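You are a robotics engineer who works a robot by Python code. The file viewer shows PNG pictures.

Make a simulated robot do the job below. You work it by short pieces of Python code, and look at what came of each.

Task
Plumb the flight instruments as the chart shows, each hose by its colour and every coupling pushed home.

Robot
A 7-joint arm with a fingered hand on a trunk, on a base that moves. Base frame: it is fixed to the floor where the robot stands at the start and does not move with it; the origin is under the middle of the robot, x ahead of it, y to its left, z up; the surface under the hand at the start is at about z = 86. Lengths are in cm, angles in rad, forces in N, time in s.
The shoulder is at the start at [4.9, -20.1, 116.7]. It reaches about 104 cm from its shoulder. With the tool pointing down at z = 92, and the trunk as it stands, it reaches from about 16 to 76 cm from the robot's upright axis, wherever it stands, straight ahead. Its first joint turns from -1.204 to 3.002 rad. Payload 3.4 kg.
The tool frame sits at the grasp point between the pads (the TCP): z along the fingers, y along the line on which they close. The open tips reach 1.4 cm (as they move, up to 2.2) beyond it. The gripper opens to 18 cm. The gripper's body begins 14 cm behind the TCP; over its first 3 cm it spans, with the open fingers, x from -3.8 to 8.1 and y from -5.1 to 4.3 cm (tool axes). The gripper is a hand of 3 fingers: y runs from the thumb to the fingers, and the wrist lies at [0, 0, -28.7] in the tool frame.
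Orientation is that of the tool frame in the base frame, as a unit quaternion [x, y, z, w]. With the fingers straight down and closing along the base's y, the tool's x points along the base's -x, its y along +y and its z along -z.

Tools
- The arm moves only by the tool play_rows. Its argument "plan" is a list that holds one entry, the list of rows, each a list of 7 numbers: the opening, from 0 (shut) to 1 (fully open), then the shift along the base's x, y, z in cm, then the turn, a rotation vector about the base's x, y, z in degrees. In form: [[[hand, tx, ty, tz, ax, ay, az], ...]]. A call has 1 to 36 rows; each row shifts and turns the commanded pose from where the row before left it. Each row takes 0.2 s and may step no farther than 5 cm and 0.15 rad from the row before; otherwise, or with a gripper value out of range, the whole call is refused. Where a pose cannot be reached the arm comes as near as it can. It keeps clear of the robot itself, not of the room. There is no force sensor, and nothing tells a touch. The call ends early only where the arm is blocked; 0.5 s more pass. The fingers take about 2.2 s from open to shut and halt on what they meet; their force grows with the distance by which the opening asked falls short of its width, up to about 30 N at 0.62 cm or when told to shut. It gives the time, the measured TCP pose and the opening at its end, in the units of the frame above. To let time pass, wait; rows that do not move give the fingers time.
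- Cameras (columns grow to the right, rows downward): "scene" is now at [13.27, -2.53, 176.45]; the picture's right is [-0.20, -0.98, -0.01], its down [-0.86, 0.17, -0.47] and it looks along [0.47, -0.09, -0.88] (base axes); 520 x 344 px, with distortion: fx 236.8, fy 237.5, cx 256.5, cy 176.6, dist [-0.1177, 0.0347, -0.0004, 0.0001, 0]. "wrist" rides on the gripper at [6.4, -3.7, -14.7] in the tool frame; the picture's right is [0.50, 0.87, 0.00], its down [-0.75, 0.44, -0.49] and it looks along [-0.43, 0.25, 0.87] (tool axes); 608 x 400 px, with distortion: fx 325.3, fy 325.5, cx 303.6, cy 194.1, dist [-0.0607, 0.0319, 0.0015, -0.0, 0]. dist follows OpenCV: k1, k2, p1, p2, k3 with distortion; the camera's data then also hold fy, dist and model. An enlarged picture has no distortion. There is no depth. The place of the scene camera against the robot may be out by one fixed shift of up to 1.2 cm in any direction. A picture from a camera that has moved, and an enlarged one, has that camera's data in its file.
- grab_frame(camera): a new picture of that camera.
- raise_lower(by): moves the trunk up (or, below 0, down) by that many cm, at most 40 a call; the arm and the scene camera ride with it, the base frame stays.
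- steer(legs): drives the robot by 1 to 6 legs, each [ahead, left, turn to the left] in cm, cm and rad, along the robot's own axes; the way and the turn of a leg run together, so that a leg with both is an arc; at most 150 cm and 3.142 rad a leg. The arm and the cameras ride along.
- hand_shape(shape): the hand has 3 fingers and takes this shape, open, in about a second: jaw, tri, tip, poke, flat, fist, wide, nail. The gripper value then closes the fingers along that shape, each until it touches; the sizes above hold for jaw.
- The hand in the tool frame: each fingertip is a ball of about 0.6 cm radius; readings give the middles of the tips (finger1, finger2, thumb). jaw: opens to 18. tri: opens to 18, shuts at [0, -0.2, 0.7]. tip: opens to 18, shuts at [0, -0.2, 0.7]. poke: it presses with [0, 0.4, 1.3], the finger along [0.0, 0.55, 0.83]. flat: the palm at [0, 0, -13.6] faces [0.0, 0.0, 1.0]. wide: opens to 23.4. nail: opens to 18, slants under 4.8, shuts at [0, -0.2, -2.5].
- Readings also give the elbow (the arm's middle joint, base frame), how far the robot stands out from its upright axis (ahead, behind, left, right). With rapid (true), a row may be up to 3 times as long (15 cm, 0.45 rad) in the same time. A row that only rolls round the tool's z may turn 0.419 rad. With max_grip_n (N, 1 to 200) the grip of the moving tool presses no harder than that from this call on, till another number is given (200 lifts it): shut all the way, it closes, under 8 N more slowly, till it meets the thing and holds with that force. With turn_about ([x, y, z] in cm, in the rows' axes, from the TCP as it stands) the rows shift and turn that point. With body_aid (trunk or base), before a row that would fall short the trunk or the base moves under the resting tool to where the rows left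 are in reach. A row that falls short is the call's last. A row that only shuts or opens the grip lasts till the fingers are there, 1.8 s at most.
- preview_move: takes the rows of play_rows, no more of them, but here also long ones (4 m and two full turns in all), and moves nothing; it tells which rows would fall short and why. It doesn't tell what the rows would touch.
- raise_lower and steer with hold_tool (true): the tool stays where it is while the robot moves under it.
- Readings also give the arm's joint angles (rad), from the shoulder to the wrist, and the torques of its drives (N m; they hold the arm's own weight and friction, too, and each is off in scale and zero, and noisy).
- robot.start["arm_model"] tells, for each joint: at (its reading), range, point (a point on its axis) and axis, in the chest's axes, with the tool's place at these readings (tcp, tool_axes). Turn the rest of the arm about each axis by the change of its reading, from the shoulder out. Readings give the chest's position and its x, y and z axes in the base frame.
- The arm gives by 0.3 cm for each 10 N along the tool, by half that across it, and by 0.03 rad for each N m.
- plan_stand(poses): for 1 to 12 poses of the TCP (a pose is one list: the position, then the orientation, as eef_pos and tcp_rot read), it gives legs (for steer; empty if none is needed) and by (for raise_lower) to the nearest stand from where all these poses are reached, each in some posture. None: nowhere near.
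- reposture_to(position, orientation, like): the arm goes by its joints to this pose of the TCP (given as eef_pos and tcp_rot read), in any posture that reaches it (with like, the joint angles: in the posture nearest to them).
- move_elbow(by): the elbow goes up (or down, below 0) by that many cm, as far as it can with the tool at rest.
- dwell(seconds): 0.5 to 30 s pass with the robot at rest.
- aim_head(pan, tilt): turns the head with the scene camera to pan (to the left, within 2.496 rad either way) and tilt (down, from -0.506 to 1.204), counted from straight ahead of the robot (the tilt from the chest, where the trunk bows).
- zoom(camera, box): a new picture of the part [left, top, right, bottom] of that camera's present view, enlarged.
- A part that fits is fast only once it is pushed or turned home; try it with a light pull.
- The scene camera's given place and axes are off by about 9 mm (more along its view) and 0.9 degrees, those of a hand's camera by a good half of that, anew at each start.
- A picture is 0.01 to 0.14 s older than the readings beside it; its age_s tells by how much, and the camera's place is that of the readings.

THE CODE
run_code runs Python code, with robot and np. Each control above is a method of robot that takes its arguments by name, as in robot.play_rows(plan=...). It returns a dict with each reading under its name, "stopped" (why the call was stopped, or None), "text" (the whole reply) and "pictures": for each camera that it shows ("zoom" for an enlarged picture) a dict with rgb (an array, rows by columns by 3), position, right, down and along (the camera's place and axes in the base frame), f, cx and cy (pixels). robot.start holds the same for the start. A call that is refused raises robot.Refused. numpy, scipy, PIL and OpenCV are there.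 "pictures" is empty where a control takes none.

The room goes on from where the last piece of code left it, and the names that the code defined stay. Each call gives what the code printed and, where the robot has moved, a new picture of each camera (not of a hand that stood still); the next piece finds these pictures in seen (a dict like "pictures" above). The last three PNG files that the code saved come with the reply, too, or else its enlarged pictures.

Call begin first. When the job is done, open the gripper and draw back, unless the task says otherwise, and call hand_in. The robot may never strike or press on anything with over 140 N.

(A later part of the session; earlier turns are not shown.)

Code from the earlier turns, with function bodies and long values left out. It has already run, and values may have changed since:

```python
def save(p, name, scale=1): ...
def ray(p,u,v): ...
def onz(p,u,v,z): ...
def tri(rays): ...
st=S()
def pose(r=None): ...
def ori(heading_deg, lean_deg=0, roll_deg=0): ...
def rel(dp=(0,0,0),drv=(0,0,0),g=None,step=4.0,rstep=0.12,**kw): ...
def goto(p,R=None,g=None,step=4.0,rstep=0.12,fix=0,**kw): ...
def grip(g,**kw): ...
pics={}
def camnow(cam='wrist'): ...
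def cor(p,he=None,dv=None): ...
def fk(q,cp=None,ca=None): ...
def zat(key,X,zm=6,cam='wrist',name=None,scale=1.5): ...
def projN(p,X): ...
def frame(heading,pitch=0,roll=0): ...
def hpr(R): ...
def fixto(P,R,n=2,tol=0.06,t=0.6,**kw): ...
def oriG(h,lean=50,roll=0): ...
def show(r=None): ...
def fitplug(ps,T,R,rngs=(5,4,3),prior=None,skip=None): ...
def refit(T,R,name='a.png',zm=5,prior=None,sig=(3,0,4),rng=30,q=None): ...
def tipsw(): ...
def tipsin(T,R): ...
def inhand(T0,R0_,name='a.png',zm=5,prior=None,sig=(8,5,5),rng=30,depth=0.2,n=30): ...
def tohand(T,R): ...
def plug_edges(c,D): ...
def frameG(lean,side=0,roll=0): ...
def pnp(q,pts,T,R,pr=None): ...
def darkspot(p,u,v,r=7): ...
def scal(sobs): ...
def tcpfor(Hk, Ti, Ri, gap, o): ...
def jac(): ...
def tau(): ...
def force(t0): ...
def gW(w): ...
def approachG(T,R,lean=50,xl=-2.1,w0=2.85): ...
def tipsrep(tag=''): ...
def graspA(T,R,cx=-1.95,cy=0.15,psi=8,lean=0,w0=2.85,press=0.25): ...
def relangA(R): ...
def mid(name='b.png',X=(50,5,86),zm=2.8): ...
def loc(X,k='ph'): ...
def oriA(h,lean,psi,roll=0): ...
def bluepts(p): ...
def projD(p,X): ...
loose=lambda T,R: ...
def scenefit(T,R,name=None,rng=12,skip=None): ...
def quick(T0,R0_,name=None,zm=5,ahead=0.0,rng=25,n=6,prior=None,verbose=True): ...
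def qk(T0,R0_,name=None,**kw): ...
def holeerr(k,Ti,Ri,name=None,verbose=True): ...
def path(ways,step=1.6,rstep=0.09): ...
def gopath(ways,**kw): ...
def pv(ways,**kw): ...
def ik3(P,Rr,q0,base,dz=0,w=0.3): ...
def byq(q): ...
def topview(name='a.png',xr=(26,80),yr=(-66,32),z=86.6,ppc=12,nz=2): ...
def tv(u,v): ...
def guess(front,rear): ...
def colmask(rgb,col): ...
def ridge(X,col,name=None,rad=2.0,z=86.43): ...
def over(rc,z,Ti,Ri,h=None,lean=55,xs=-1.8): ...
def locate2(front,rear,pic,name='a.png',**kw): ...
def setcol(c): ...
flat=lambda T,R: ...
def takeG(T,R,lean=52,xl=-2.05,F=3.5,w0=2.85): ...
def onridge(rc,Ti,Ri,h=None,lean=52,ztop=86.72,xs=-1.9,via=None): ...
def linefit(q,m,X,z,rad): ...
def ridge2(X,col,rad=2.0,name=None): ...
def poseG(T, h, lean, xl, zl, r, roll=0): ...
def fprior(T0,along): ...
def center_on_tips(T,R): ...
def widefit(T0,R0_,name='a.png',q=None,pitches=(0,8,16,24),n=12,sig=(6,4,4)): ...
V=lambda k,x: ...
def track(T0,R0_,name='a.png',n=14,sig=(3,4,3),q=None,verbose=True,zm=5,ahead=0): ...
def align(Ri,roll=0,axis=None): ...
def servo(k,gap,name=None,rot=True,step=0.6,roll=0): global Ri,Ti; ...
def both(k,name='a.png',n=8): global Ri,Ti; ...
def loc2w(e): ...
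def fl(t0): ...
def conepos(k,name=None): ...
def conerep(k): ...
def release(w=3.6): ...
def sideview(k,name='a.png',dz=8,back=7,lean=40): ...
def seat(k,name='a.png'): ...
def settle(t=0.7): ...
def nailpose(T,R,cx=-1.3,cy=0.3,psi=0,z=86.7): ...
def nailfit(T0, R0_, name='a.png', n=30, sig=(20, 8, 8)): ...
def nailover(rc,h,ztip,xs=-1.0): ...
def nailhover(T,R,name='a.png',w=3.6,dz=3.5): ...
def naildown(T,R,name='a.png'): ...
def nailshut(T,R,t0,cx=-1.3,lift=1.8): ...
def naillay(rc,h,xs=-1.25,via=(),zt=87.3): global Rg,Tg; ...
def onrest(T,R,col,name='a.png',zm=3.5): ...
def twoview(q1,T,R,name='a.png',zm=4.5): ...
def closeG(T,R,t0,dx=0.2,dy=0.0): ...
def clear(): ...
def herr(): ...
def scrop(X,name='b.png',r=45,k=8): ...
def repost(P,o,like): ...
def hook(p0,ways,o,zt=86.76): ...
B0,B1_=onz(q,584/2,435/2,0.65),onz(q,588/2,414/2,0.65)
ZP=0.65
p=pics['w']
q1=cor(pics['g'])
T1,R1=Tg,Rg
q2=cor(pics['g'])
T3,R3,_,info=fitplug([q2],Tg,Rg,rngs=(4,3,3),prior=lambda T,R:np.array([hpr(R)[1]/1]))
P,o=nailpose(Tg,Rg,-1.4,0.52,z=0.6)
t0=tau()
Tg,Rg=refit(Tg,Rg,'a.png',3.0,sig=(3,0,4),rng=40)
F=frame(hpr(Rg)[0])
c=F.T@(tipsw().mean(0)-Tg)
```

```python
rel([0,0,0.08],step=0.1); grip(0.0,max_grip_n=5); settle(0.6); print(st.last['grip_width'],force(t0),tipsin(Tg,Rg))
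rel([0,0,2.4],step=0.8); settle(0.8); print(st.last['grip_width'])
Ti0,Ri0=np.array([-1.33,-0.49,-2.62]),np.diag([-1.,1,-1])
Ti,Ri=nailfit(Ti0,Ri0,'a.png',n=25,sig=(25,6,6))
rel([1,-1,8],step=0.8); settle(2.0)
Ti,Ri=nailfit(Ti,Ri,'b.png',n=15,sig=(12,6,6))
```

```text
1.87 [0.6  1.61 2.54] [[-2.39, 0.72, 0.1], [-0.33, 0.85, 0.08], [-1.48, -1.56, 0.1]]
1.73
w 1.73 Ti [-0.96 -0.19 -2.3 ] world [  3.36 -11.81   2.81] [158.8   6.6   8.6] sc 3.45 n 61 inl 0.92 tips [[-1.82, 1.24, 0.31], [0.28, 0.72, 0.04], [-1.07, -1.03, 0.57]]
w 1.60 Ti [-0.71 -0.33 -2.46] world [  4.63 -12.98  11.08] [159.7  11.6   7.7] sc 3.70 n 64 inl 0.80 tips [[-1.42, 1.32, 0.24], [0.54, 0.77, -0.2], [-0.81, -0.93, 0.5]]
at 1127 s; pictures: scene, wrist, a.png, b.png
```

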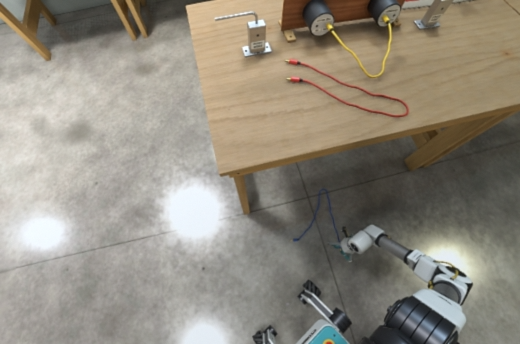

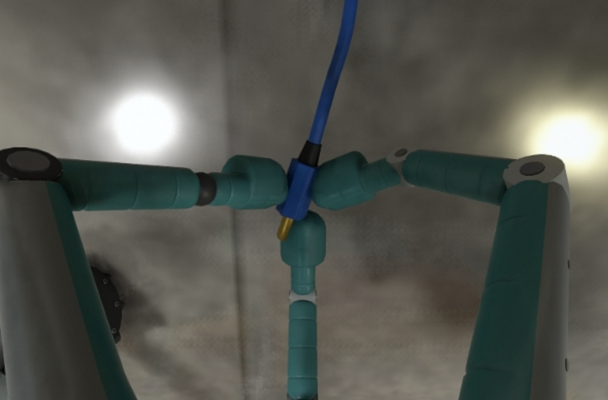

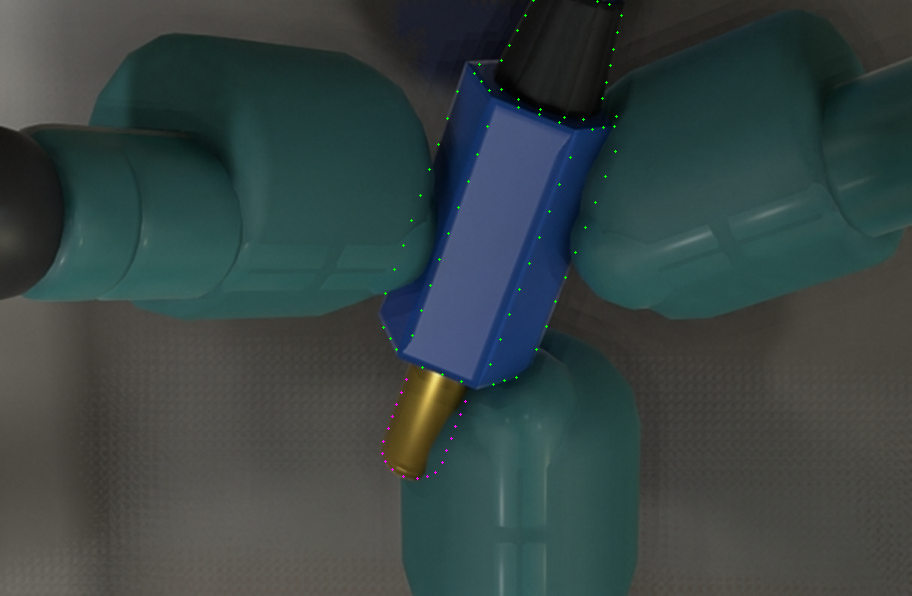

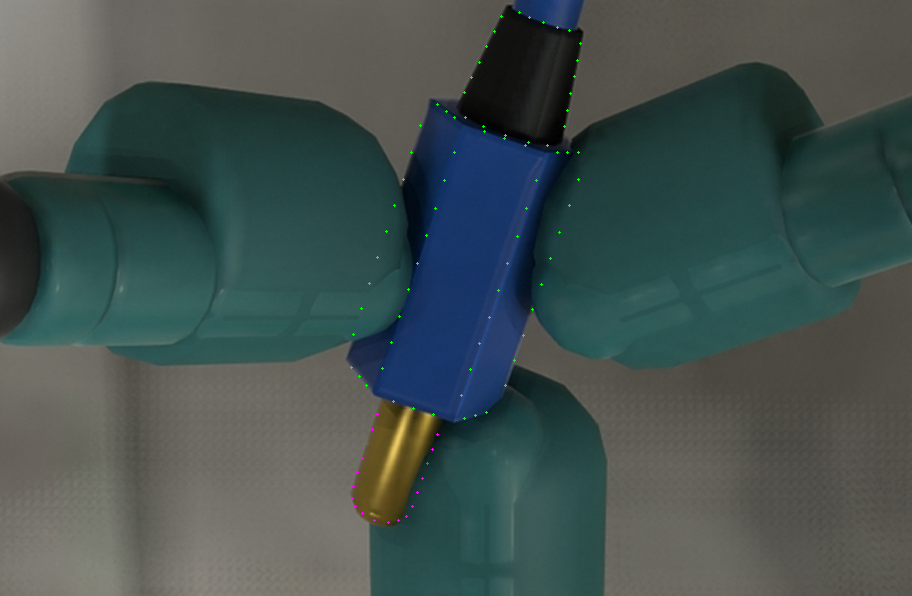

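```python
ways=[([10,-13,2.5],ori(128)),([19.5,-7,0.6],ori(85))]
print(pv(ways,step=1.5,rstep=0.08))
ok=gopath(ways,step=1.5,rstep=0.08); settle(0.6); print(ok,st.last['grip_width']); show()
p=cor(camnow('wrist')); pics['w']=p; save(p,'a.png',1.5)
q=zat('fl',[22,-8,0],5.0,'scene','b.png',2)
```

```text
(16, 'every row is in reach')
True 1.49
t 1131.1 p [19.47 -6.94  0.57] zt head -92.6 lean 0.2 side 0.2 w 1.49 tips [[1.01, 0.58, -2.53], [-1.08, 0.55, -2.48], [-0.03, -1.51, -2.53]] q [0.468, 0.442, 0.079, 0.789, -2.527, 0.834, 0.0] elbow [-5.62, -9.53, 55.5]
at 1131 s; pictures: scene, wrist, a.png, b.png
```

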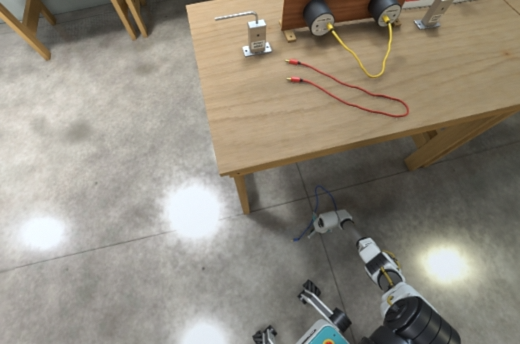

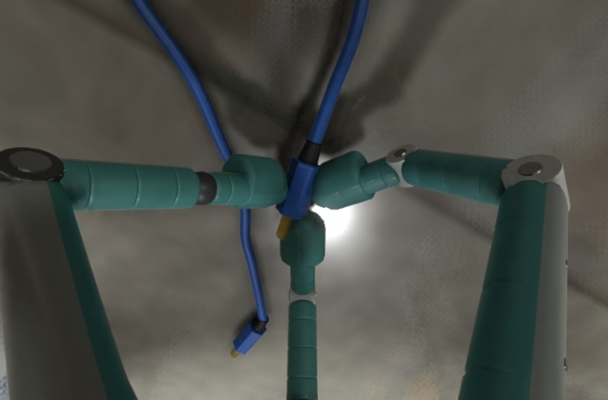

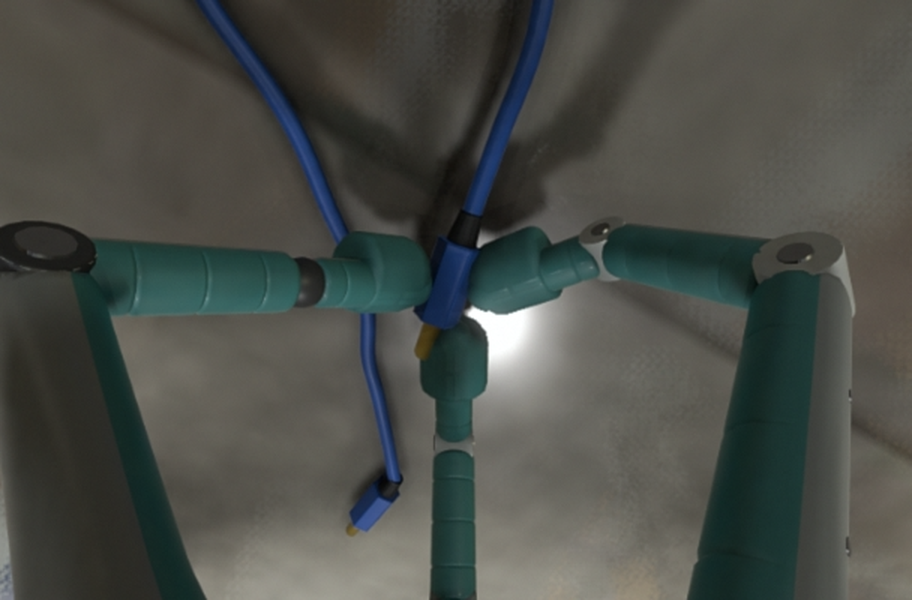

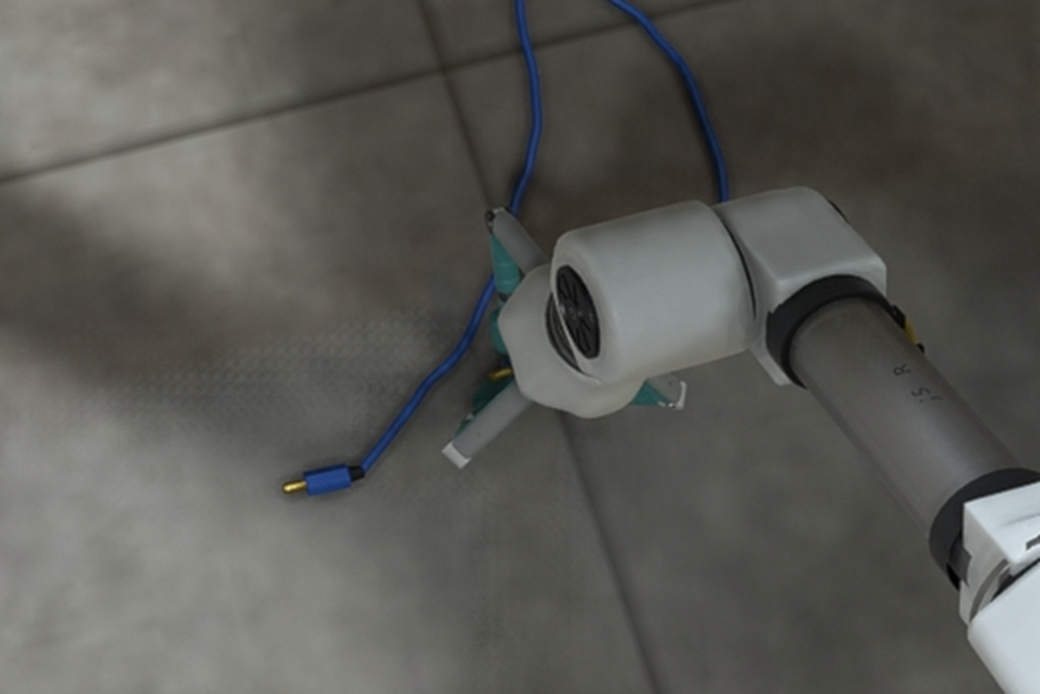

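```python
p=pics['w']
for uv in ((205,0),(275,95),(310,165),(340,235),(370,320),(367,360),(380,410),(395,480)): print(uv,onz(p,uv[0]/1.5,uv[1]/1.5,0.32).round(2))
Ti,Ri=nailfit(Ti,Ri,'a.png',n=10,sig=(8,5,5))
```

```text
(205, 0) [ 29.63 -11.56   0.32]
(275, 95) [27.07 -9.87  0.32]
(310, 165) [25.4  -8.2   0.32]
(340, 235) [23.67 -6.23  0.32]
(370, 320) [21.46 -3.32  0.32]
(367, 360) [20.89 -1.43  0.32]
(380, 410) [19.44  0.91  0.32]
(395, 480) [17.17  4.87  0.32]
w 1.49 Ti [-0.83 -0.28 -2.56] world [19.82 -6.13  3.13] [95.7 13.4  8. ] sc 3.77 n 65 inl 0.86 tips [[-1.61, 1.22, 0.19], [0.37, 0.73, -0.28], [-1.0, -1.02, 0.36]]
at 1131 s; pictures: a.png
```

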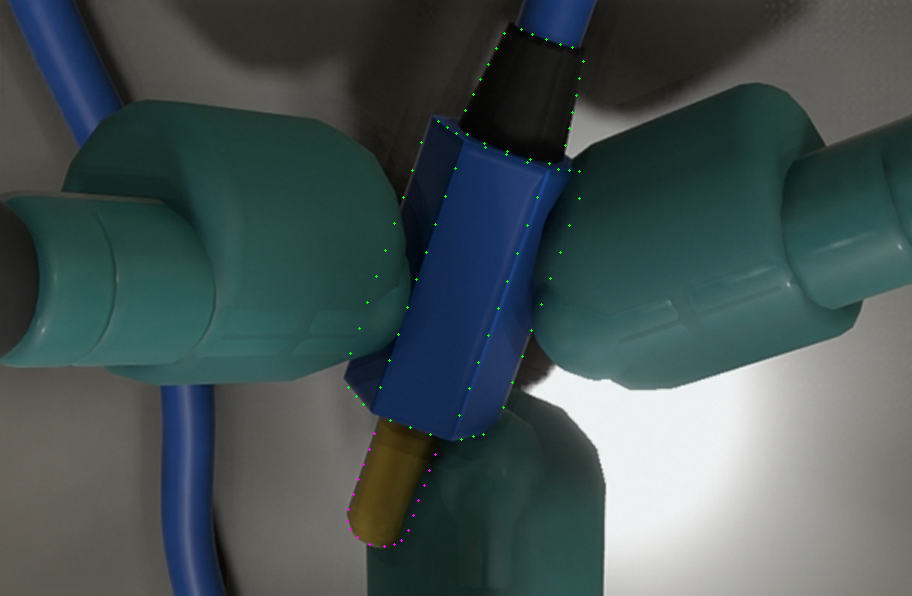

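```python
def naillay(rc,h,xs=-2.2,via=(),z0=86.1,dzt=1.35):
    global Tg,Rg
    P,o=nailover(rc,h,z0+2.4,xs)
    if not gopath(list(via)+[(P,o)],step=1.0,rstep=0.06): return False
    settle(0.6); fixto(P,o,1,step=0.5)
    if st.last['grip_width']<1.0: print('LOST'); return False
    t0=tau(); rel([0,0,z0+dzt-tipsw()[:,2].mean()],step=0.35); settle(0.6); print(force(t0),tipsw()[:,2])
    Pw,Rw=pose(); Tg,Rg=Pw+Rw.apply(Ti),frame(hpr(Rw.as_matrix()@Ri)[0]); Tg[2]=z0+1.25; print(Tg,hpr(Rg))
    w=st.last['grip_width']; rel(g=gW(w+0.4)); settle(0.5); rel(g=gW(w+0.9)); settle(0.5)
    p=zat('g',Tg-Rg[:,0]*1.3,3.0,'wrist','b.png')
    rel(g=gW(3.6)); settle(0.8); rel([0,0,3.5],step=0.8); settle(1.0); return True
def onrest(T,R,col,name='a.png',zm=3.0,z0=86.1):
    T,R=refit(T,R,name,zm,sig=(15,6,8),rng=70,prior=lambda T,R:np.array([(T[2]-z0-1.25)/0.2]))
    return T,R
rc=[23.2,-5.6]
ok=naillay(rc,76,-2.3,via=[nailover([25.5,-6.0],66,2.4,-2.3)],z0=0.03)
if ok: Tg,Rg=onrest(Tg,Rg,'blue',z0=0.03)
```

```text
[-0.11 -0.25  2.31] [1.3  1.29 1.41]
[23.59 -3.25  1.28] [87.11 -0.    0.  ]
plug [23.25 -2.78  1.18] [ 83.08   1.93 -31.68] sc 4.11 95 med 0.26 inl 0.83 sd [0.   0.01 0.03] [0.29 0.25 0.09]
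at 1146 s; pictures: scene, wrist, b.png, a.png
```

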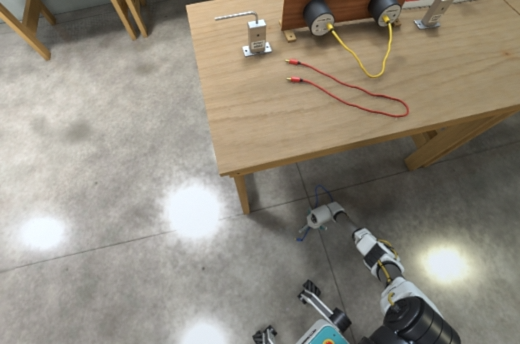

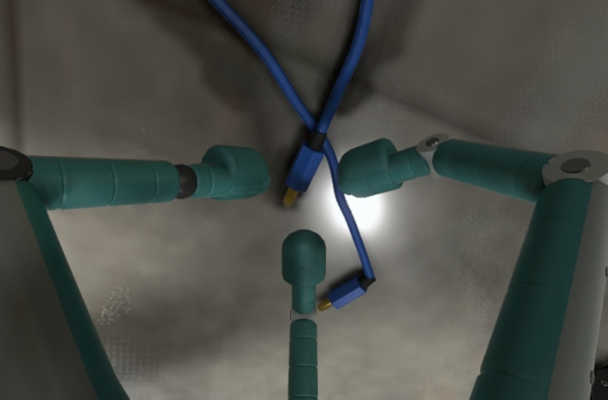

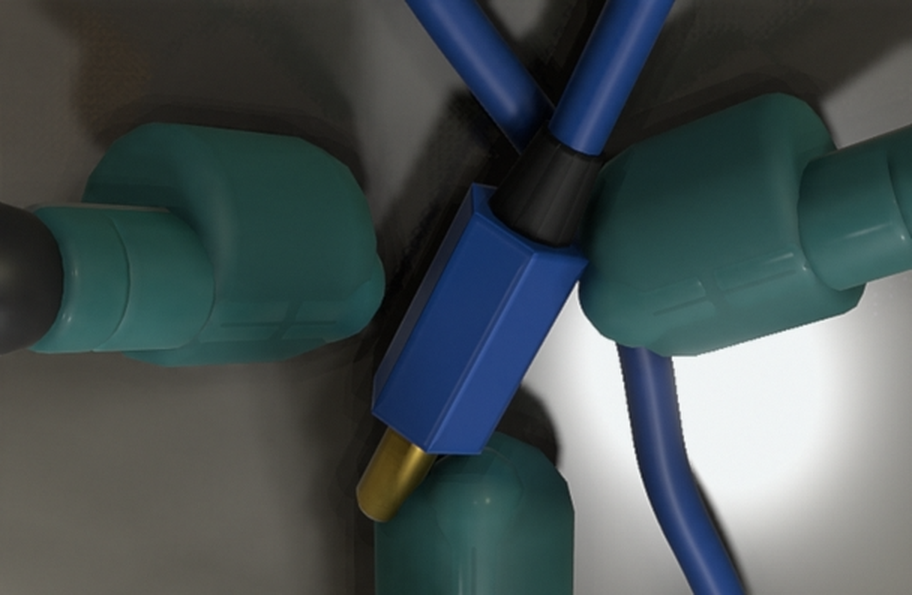

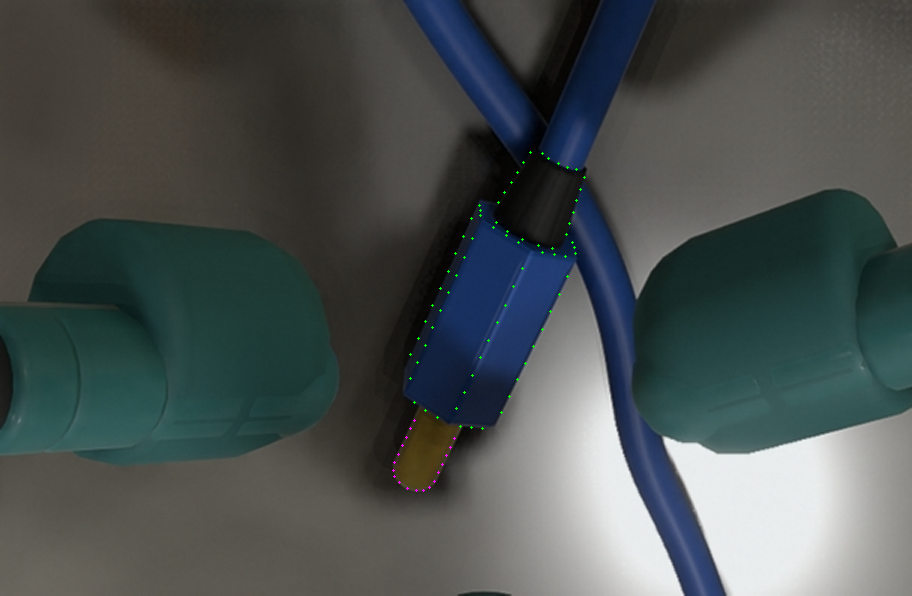

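```python
q=cor(pics['g']); F=frame(hpr(Rg)[0])
for uv in ((430,10),(530,135),(600,240),(632,400),(700,580)):
    X=onz(q,uv[0]/1.5,uv[1]/1.5,0.34); print(X.round(2),(F.T@(X-Tg)).round(2))
P,o=nailpose(Tg,Rg,-1.35,0.52,z=1.2)
fixto(P+[0,0,1.6],o,2,step=0.8); t0=tau(); goto(P,o,step=0.35); settle(0.5); print(tipsw()[:,2],force(t0))
Tg2,Rg2=refit(Tg,Rg,'a.png',3.0,sig=(6,3,4),rng=40,prior=lambda T,R:np.array([(T[2]-1.2)/0.2])); print(((tipsw()-Tg2)@F).round(2))
```

```text
[24.81 -7.46  0.34] [-4.46 -2.12 -0.84]
[23.18 -6.32  0.34] [-3.51 -0.35 -0.84]
[21.86 -5.22  0.34] [-2.58  1.08 -0.84]
[20.67 -3.08  0.34] [-0.61  2.53 -0.84]
[18.68 -0.48  0.34] [ 1.73  4.82 -0.84]
[1.23 1.18 1.21] [ 0.06  0.1  -0.41]
plug [23.17 -2.84  1.09] [ 83.09   1.52 -31.43] sc 4.46 98 med 0.26 inl 0.96 sd [0.   0.01 0.02] [0.19 0.2  0.07]
[[-3.43  1.75  0.13]
 [ 0.69  1.61  0.08]
 [-1.4  -2.06  0.11]]
at 1153 s; pictures: scene, wrist, a.png
```

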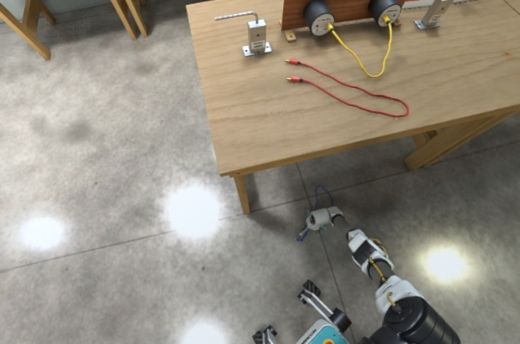

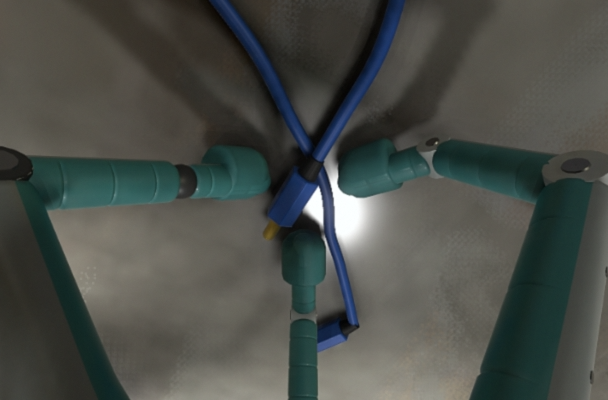

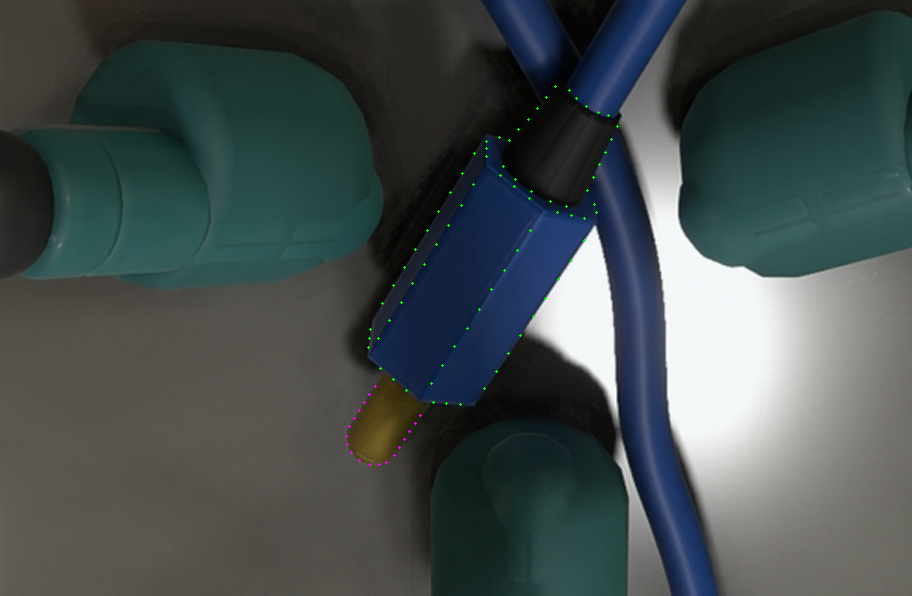

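```python
Tg,Rg=Tg2,Rg2
rel(F@np.array([-0.05,-0.03,0]),step=0.2); grip(0.0,max_grip_n=4); settle(0.5); print(st.last['grip_width'])
rel([0,0,0.7],step=0.35); rel(F@np.array([-1.65,0,0]),step=0.5); rel([0,0,-0.45],step=0.25); settle(0.5); print(st.last['grip_width'],tipsw()[:,2])
p=zat('g',Tg-Rg[:,0]*3,3.0,'wrist','b.png')
w=st.last['grip_width']; rel(g=gW(w+0.4)); settle(0.5); rel(g=gW(w+0.9)); settle(0.5); rel(g=gW(3.6)); settle(0.8); rel([0,0,3.5],step=0.8); settle(1.0)
Tg,Rg=onrest(Tg+F@np.array([-1.6,0,0.2]),Rg,'blue',z0=0.03)
```

```text
1.4
1.39 [1.44 1.57 1.46]
plug [24.35 -4.77  1.2 ] [ 63.09   7.02 -40.1 ] sc 1.50 20 med 0.69 inl 0.70 sd [0.02 0.03 0.08] [1.21 0.86 0.46]
at 1166 s; pictures: scene, wrist, b.png, a.png
```

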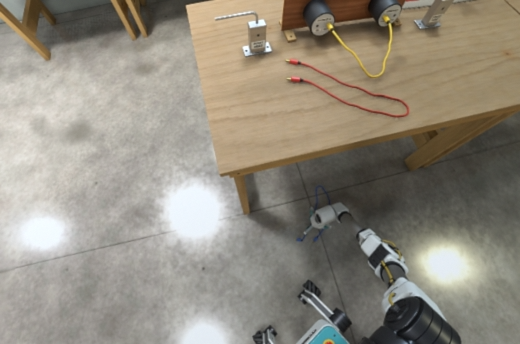

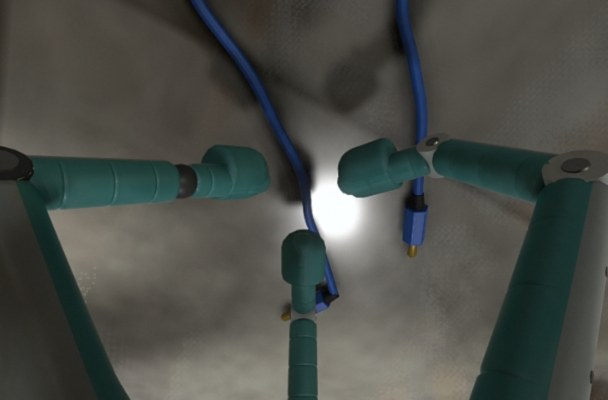

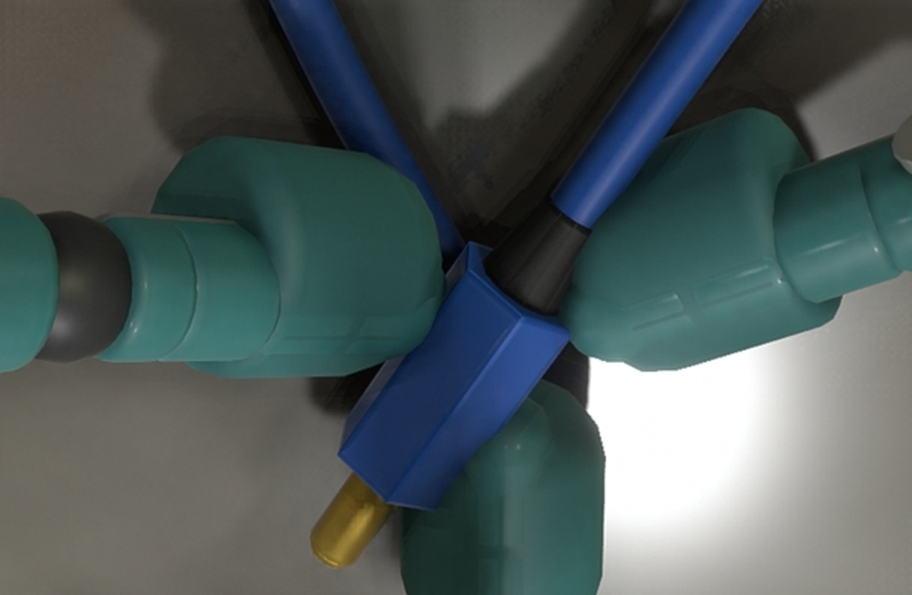

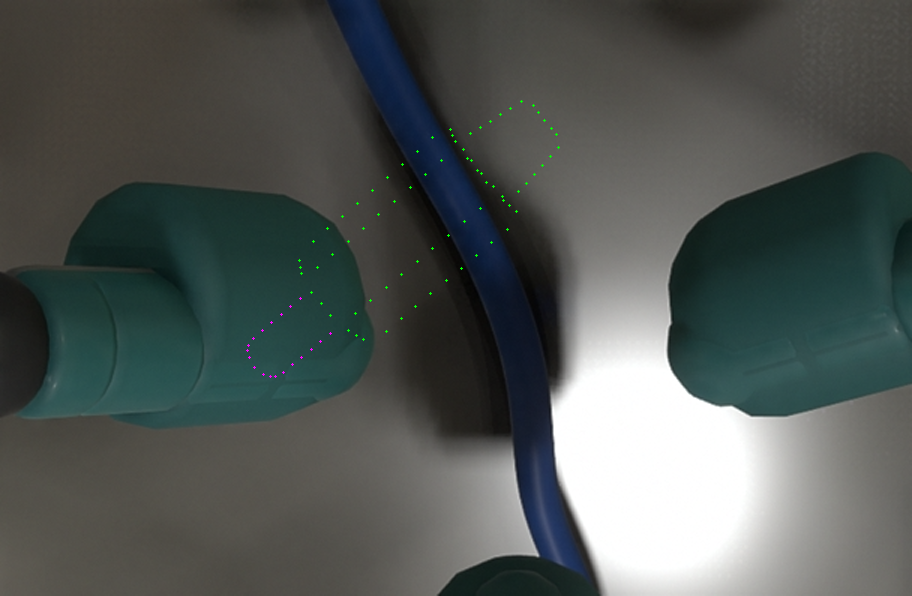

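```python
p=cor(camnow('wrist')); Tg,Rg=guess(onz(p,413,243,ZP),onz(p,416,210,ZP)); print(Tg,hpr(Rg))
def nailhover(T,R,name='a.png',w=3.6,dz=3.8,z0=86.1,via=True):
    P,o=nailpose(T,R,-1.3,0.5,z=z0+0.6)
    if st.last['shape']!='nail':
        st.last=robot.hand_shape(shape='nail'); st.g=1.0
    if abs(st.last['grip_width']-w)>0.3: grip(gW(w),max_grip_n=20)
    ok=gopath(([(P+[-1,0,dz+6],o)] if via else [])+[(P+[0,0,dz],o)],step=3 if via else 1.5,rstep=0.12)
    if not ok: return T,R
    settle(0.8)
    return refit(T,R,name,3.5,sig=(3,0,6),rng=60)
Tg,Rg=nailhover(Tg,Rg,z0=0.03,via=False)
p=cor(camnow('wrist')); pics['w']=p; save(p,'b.png',1.5)
```

```text
[13.14 -3.53  0.65] [118.56  -0.     0.  ]
plug [13.43 -3.77  0.66] [118.04   0.65  -3.68] sc 4.78 98 med 0.48 inl 0.90 sd [0.01 0.01 0.01] [0.19 0.22 0.06]
at 1169 s; pictures: scene, wrist, a.png, b.png
```

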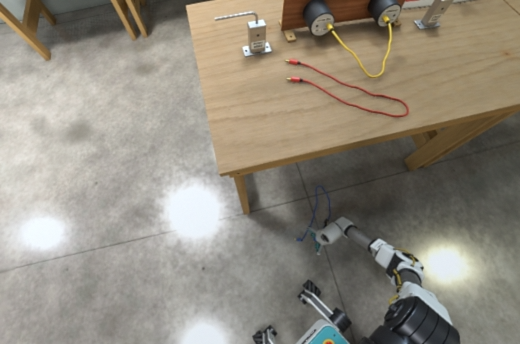

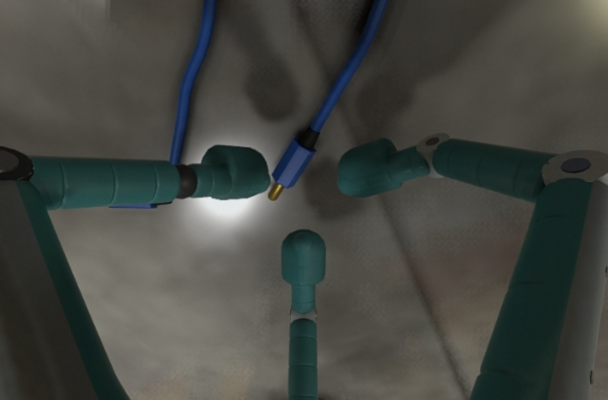

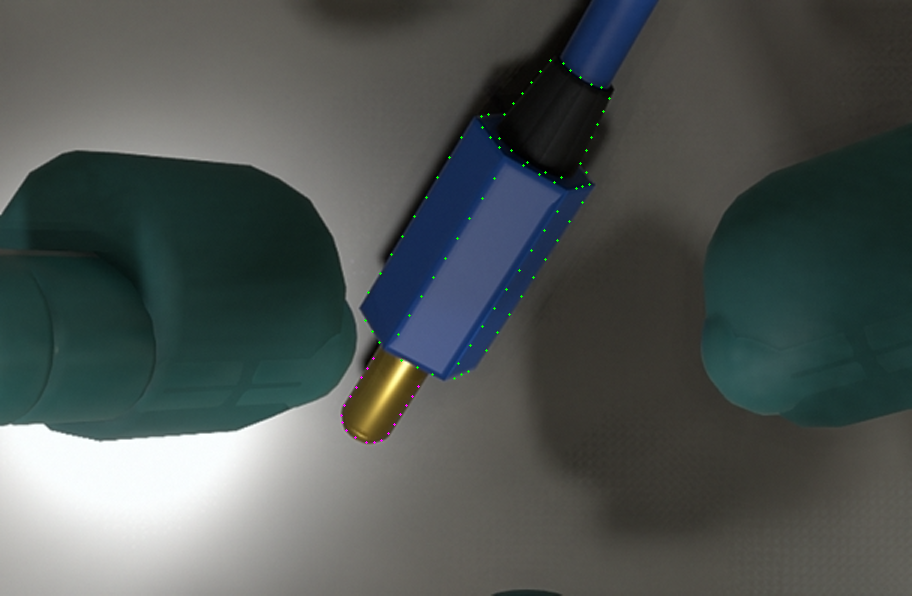

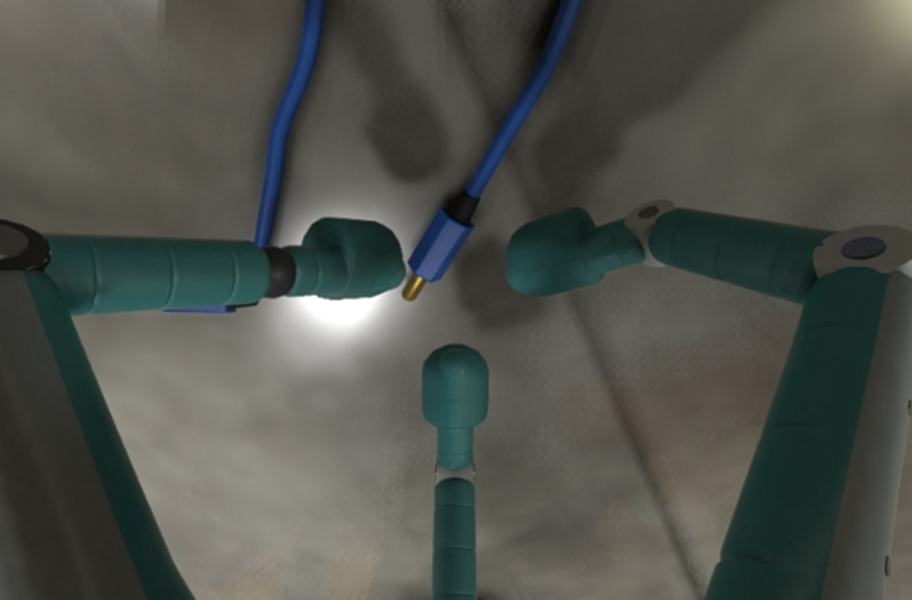

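```python
p=pics['w']
for uv in ((313,0),(303,70),(283,120),(272,180),(265,240)): print(uv,onz(p,uv[0]/1.5,uv[1]/1.5,0.34).round(2))
def nailpick(T,R,z0=86.1,cx=-1.45,lift=2.0,name='a.png'):
    global Ti,Ri
    P,o=nailpose(T,R,cx,0.52,z=z0+0.6)
    fixto(P+[0,0,1.7],o,2,step=0.8); t0=tau()
    rel([0,0,P[2]-pose()[0][2]+0.3],step=0.35); settle(0.5)
    T,R=refit(T,R,None,3.0,sig=(3,0,4),rng=40)
    F=frame(hpr(R)[0]); c=F.T@(tipsw().mean(0)-T); print('centre',c,force(t0))
    rel(F@np.array([np.clip(cx-c[0],-.4,.4),np.clip(0.42-c[1],-.4,.4),0]),step=0.2)
    for i in range(5):
        rel([0,0,-0.13],step=0.15); settle(0.5); Fz=force(t0)
        if Fz[2]>2.0: break
    print(tipsw()[:,2],Fz,tipsin(T,R))
    grip(0.0,max_grip_n=5); settle(0.6); print(st.last['grip_width'],tipsin(T,R))
    Ti,Ri=tohand(T,R)
    rel([0,0,lift],step=0.8); settle(0.6)
    Ti,Ri=nailfit(Ti,Ri,name,n=20,sig=(25,6,6))
nailpick(Tg,Rg,0.03)
```

```text
(313, 0) [22.97 -5.87  0.34]
(303, 70) [21.56 -4.31  0.34]
(283, 120) [20.69 -2.7   0.34]
(272, 180) [19.28 -0.97  0.34]
(265, 240) [17.62  0.86  0.34]
plug [13.37 -3.83  0.66] [117.7    1.    -0.78] sc 4.54 99 med 0.37 inl 0.86 sd [0.01 0.01 0.01] [0.19 0.27 0.06]
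centre [-1.39  0.52  0.02] [-0.03 -0.47  1.46]
[0.79 0.62 0.69] [ 0.24 -0.16  2.85] [[-3.62, 1.7, 0.21], [0.57, 1.71, -0.02], [-1.51, -1.92, 0.04]]
1.82 [[-2.87, 1.32, 0.13], [-0.4, 1.26, 0.22], [-1.49, -1.06, 0.03]]
w 1.86 Ti [-1.62 -0.5  -2.45] world [13.36 -3.57  2.65] [110.4  -1.2  -5.3] sc 4.12 n 68 inl 0.88 tips [[-3.02, 0.76, 0.19], [-0.53, 1.18, 0.09], [-1.46, -1.3, -0.15]]
at 1179 s; pictures: scene, wrist, a.png
```

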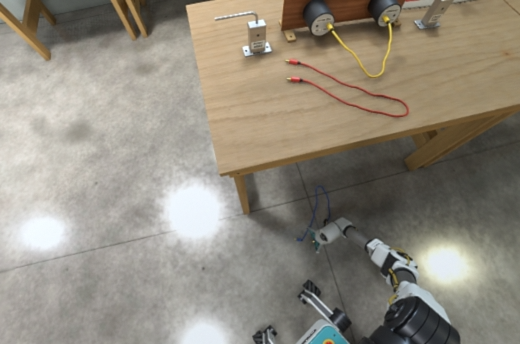

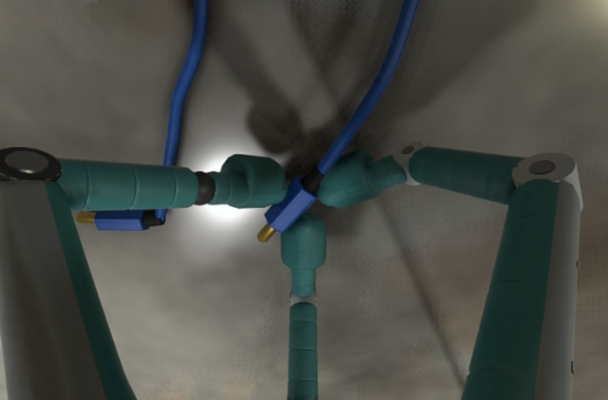

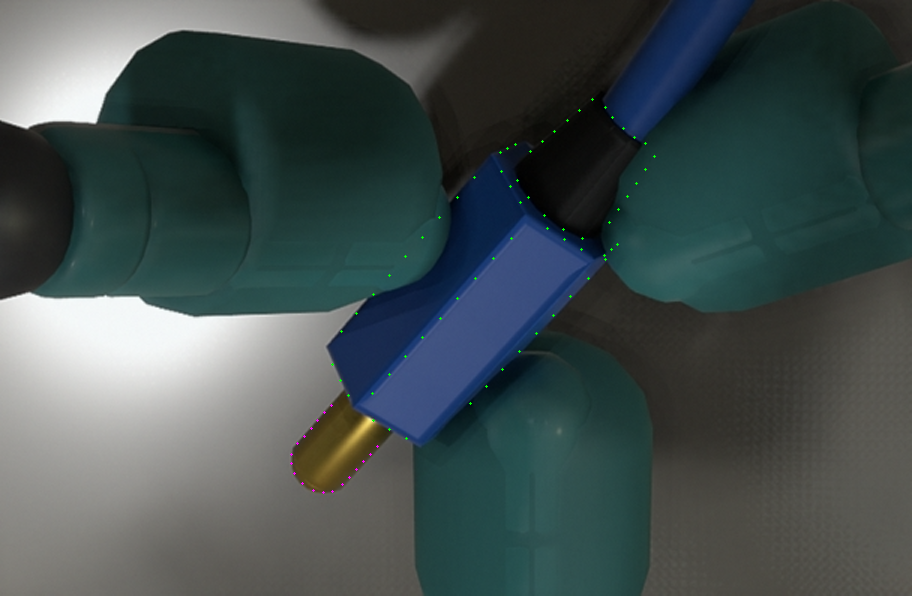

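```python
rc=[20.0,-1.85]
ok=naillay(rc,105.5,-3.3,via=[nailover([25.0,-1.5],92,2.5,-3.3)],z0=0.03,dzt=1.3)
if ok:
    Tg,Rg=onrest(Tg,Rg,'blue',z0=0.03); q1=cor(pics['g'])
```

```text
[0.13 0.07 0.28] [1.37 1.33 1.22]
[19.67  1.32  1.28] [98.22 -0.    0.  ]
plug [19.7   1.55  0.87] [98.99 -3.65 16.33] sc 4.32 94 med 0.44 inl 0.82 sd [0.01 0.01 0.03] [0.26 0.35 0.1 ]
at 1196 s; pictures: scene, wrist, b.png, a.png
```

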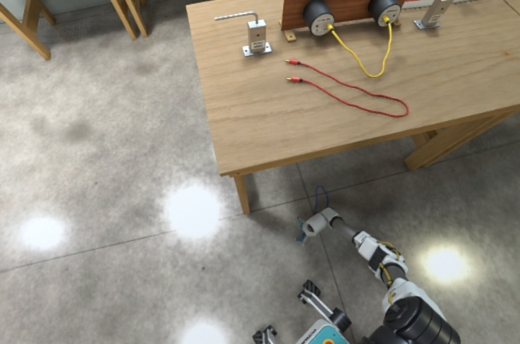

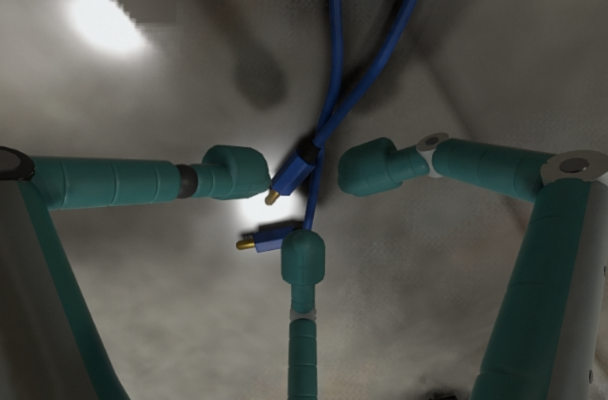

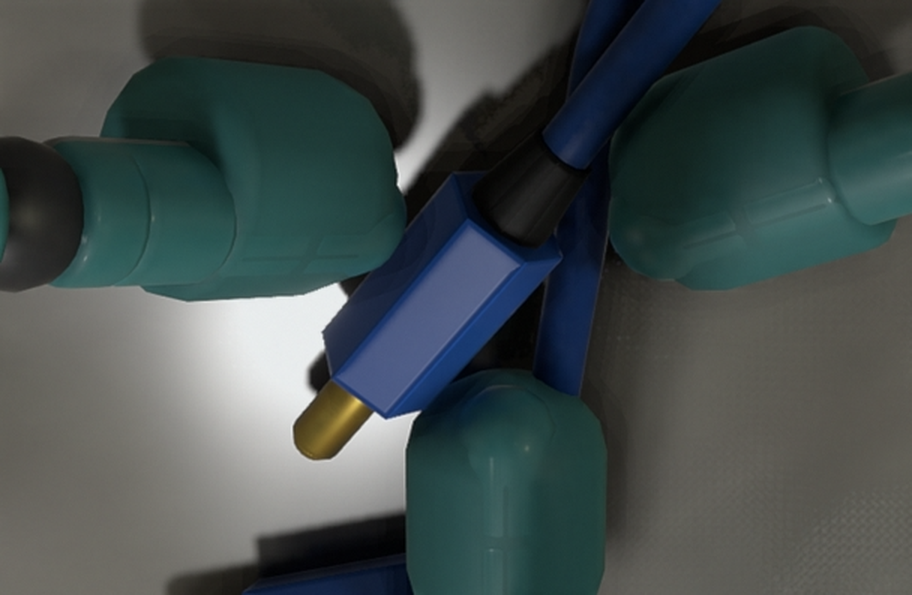

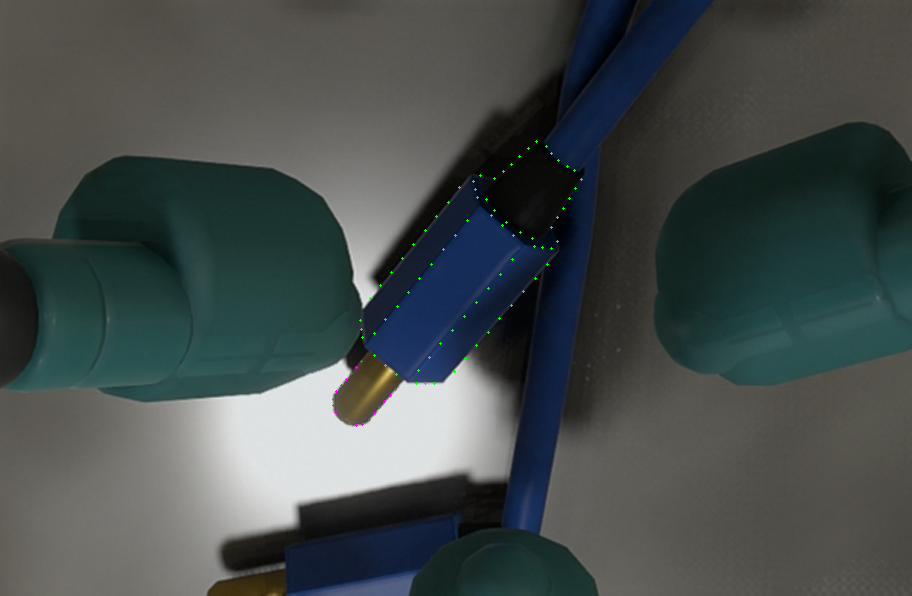

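```python
F=frame(hpr(Rg)[0])
for uv in ((612,0),(578,110),(565,280),(545,380),(525,510)):
    X=onz(q1,uv[0]/1.5,uv[1]/1.5,0.34); print(X.round(2),(F.T@(X-Tg)).round(2))
gopath([([14,-8,22],ori(105))],step=3); settle()
for lean in (45,50,55):
    P,o=poseG(Tg,99,lean,-2.4,0.55,1.9)
    r=robot.plan_stand(poses=[list(map(float,P))+list(map(float,o.as_quat()))]); print(lean,P,'wrist',P-o.apply([0,0,28.7]),r['text'].replace('\n',' | ')[:300])
p,R,pts=fk(np.array(st.last['joint angles'])); print([x.round(1) for x in pts], st.last['robot x, y, heading'],st.last['trunk travel left (down, up)'])
q=zat('fl',[15,-8,0],3.0,'scene','a.png',2); q=cor(q)
```

```text
[21.09 -3.63  0.34] [-5.34 -0.56 -0.53]
[20.34 -2.37  0.34] [-3.97 -0.02 -0.53]
[18.68 -0.59  0.34] [-1.96  1.34 -0.53]
[17.73  0.69  0.34] [-0.54  2.09 -0.53]
[16.3   2.45  0.34] [ 1.42  3.22 -0.53]
45 [20.05 -0.66  1.73] wrist [ 23.23 -20.71  22.02] legs: [[15.0, -22.5, 0.0]] | by: 0.0
50 [20.07 -0.76  1.74] wrist [ 23.51 -22.48  20.19] legs: [[7.5, -37.5, 0.0]] | by: 0.0
55 [20.09 -0.87  1.74] wrist [ 23.76 -24.09  18.2 ] legs: None | by: None
[array([-15.3,  13.1,  90.3]), array([-12.3,   6.2,  90.3]), array([-12.2,  -4. ,  84.9]), array([ -9.5, -26.8,  70.4]), array([ -0.6, -24.4,  63.1]), array([14. , -7.9, 51.1]), array([14. , -7.9, 45.6])] [-36.4, 18.02, 0.402] [-1.8, 52.4]
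at 1199 s; pictures: scene, wrist, a.png
```

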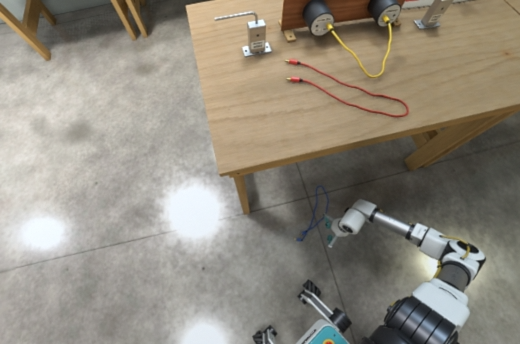

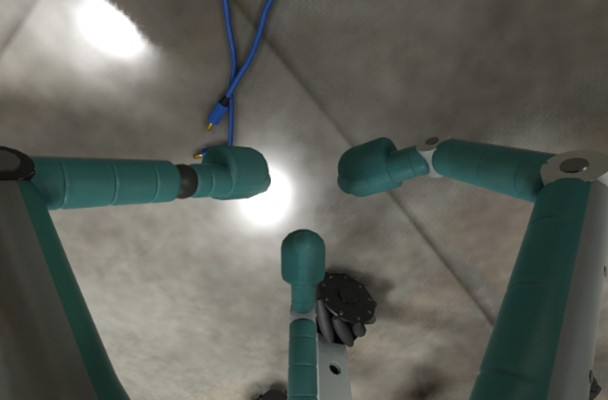

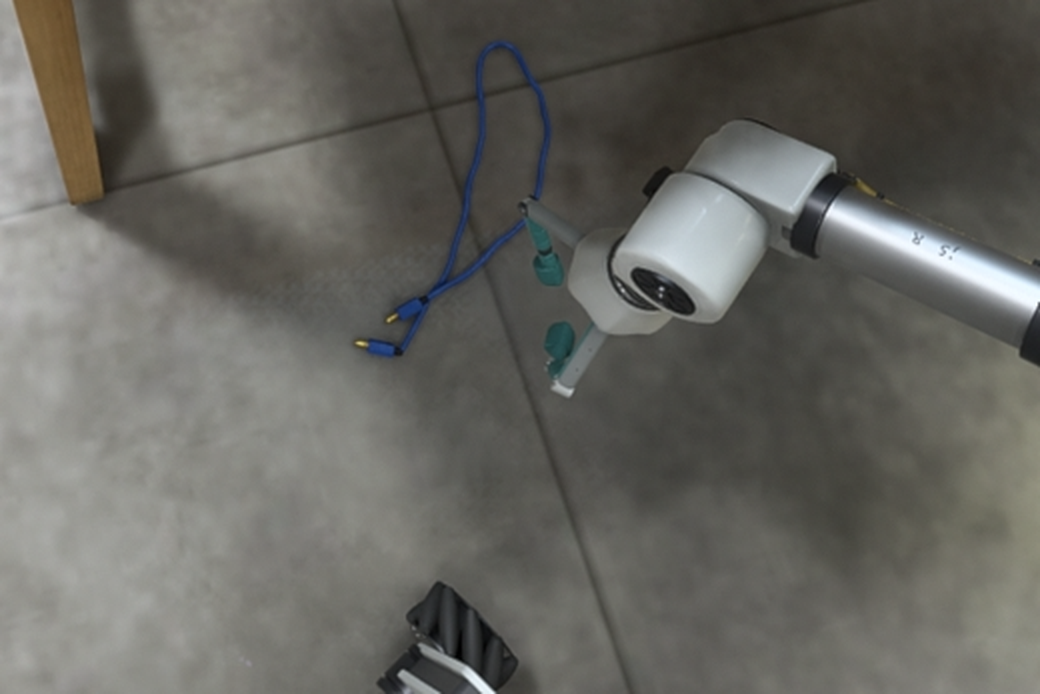

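```python
gopath([([20,-8,20],ori(130))],step=3); settle()
st.last=robot.hand_shape(shape='jaw'); grip(gW(2.6),max_grip_n=20)
st.last=robot.raise_lower(by=-1.5,hold_tool=True); settle()
r=robot.steer(legs=[[0,-30,0],[7.5,-7.0,0]],hold_tool=True); st.last=r; print(r['stopped'],r['robot x, y, heading']); settle(3.0); show()
P,o=poseG(Tg,99,51,-3.2,0.55,1.9)
print(pv([(P+[0,-1,10],oriG(99,35)),(P+[0,0,3],o),(P,o)],step=2,rstep=0.1)); print(st.last['robot x, y, heading'])
```

```text
None [-14.91, -13.5, 0.407]
code26:5: RuntimeWarning: invalid value encountered in arccos
  print('t',r['t'],'p',p,'zt head %.1f lean %.1f side %.1f'%(np.degrees(np.arctan2(z[1],z[0])),np.degrees(np.arccos(-z[2])),np.degrees(np.arcsin(l[2]))),'w',r['grip_width'],'tips',r['fingertips'],'q',r['joint angles'],'elbow',r['elbow'])
t 1219.1 p [19.92 -7.82 20.14] zt head -0.0 lean nan side 0.0 w 2.49 tips [[1.7, 0.91, 0.68], [-1.68, 0.99, 0.71], [0.05, -1.96, 0.73]] q [0.436, 0.553, -0.77, 1.998, -2.871, 1.497, 0.567] elbow [14.48, -42.84, 55.0]
(18, 'every row is in reach')
[-14.93, -13.51, 0.407]
at 1219 s; pictures: scene, wrist
```

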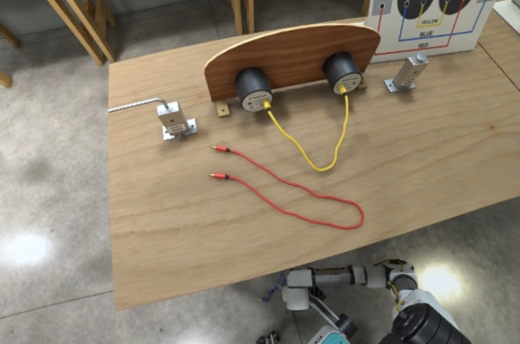

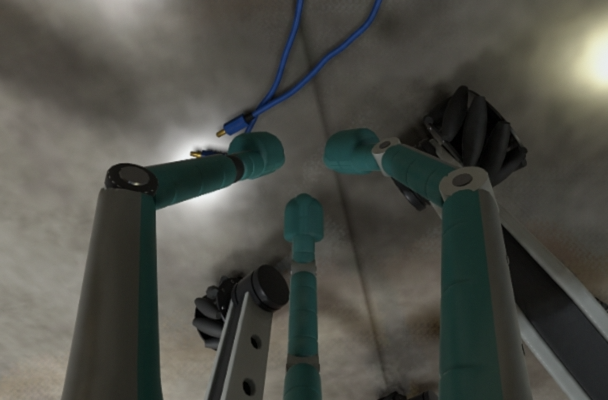

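```python
P,o=poseG(Tg,99,51,-3.2,0.55,1.9)
ok=gopath([(P+[0,-1,10],oriG(99,35)),(P+[0,0,3],o)],step=2,rstep=0.1); settle(1.0); show()
T2,R2,out=twoview(q1,Tg,Rg)
q=zat('fl',[20,-15,8],5.0,'scene','b.png',2)
p,R,pts=fk(np.array(st.last['joint angles'])); print([x.round(1) for x in pts])
```

```text
t 1224.5 p [20.09 -1.51  4.49] zt head 98.8 lean 51.1 side 0.2 w 2.48 tips [[1.7, 0.91, 0.68], [-1.68, 0.99, 0.71], [0.05, -1.96, 0.73]] q [1.11, 0.456, -2.171, 0.908, -2.267, -0.574, -0.075] elbow [30.23, -32.17, 57.06]
plug [19.78  1.6   0.8 ] [98.76 -3.02 19.35] sc 4.07 74 med 0.44 inl 0.81 sd [0.02 0.03 0.03] [0.19 0.25 0.1 ]
xl 0 [19.68  1.65  0.69] [0.05 0.05]
xl -2.6 [20.08 -0.93  0.83] [0.04 0.04]
[array([  6.9, -17.6,  88.8]), array([  9.8, -24.5,  88.8]), array([ 16.6, -27.2,  79.8]), array([ 30.5, -31.6,  57. ]), array([ 32.1, -29.9,  45.4]), array([ 23.4, -23.3,  22.9]), array([ 22.7, -19.1,  19.4])]
at 1225 s; pictures: scene, wrist, a.png, b.png
```

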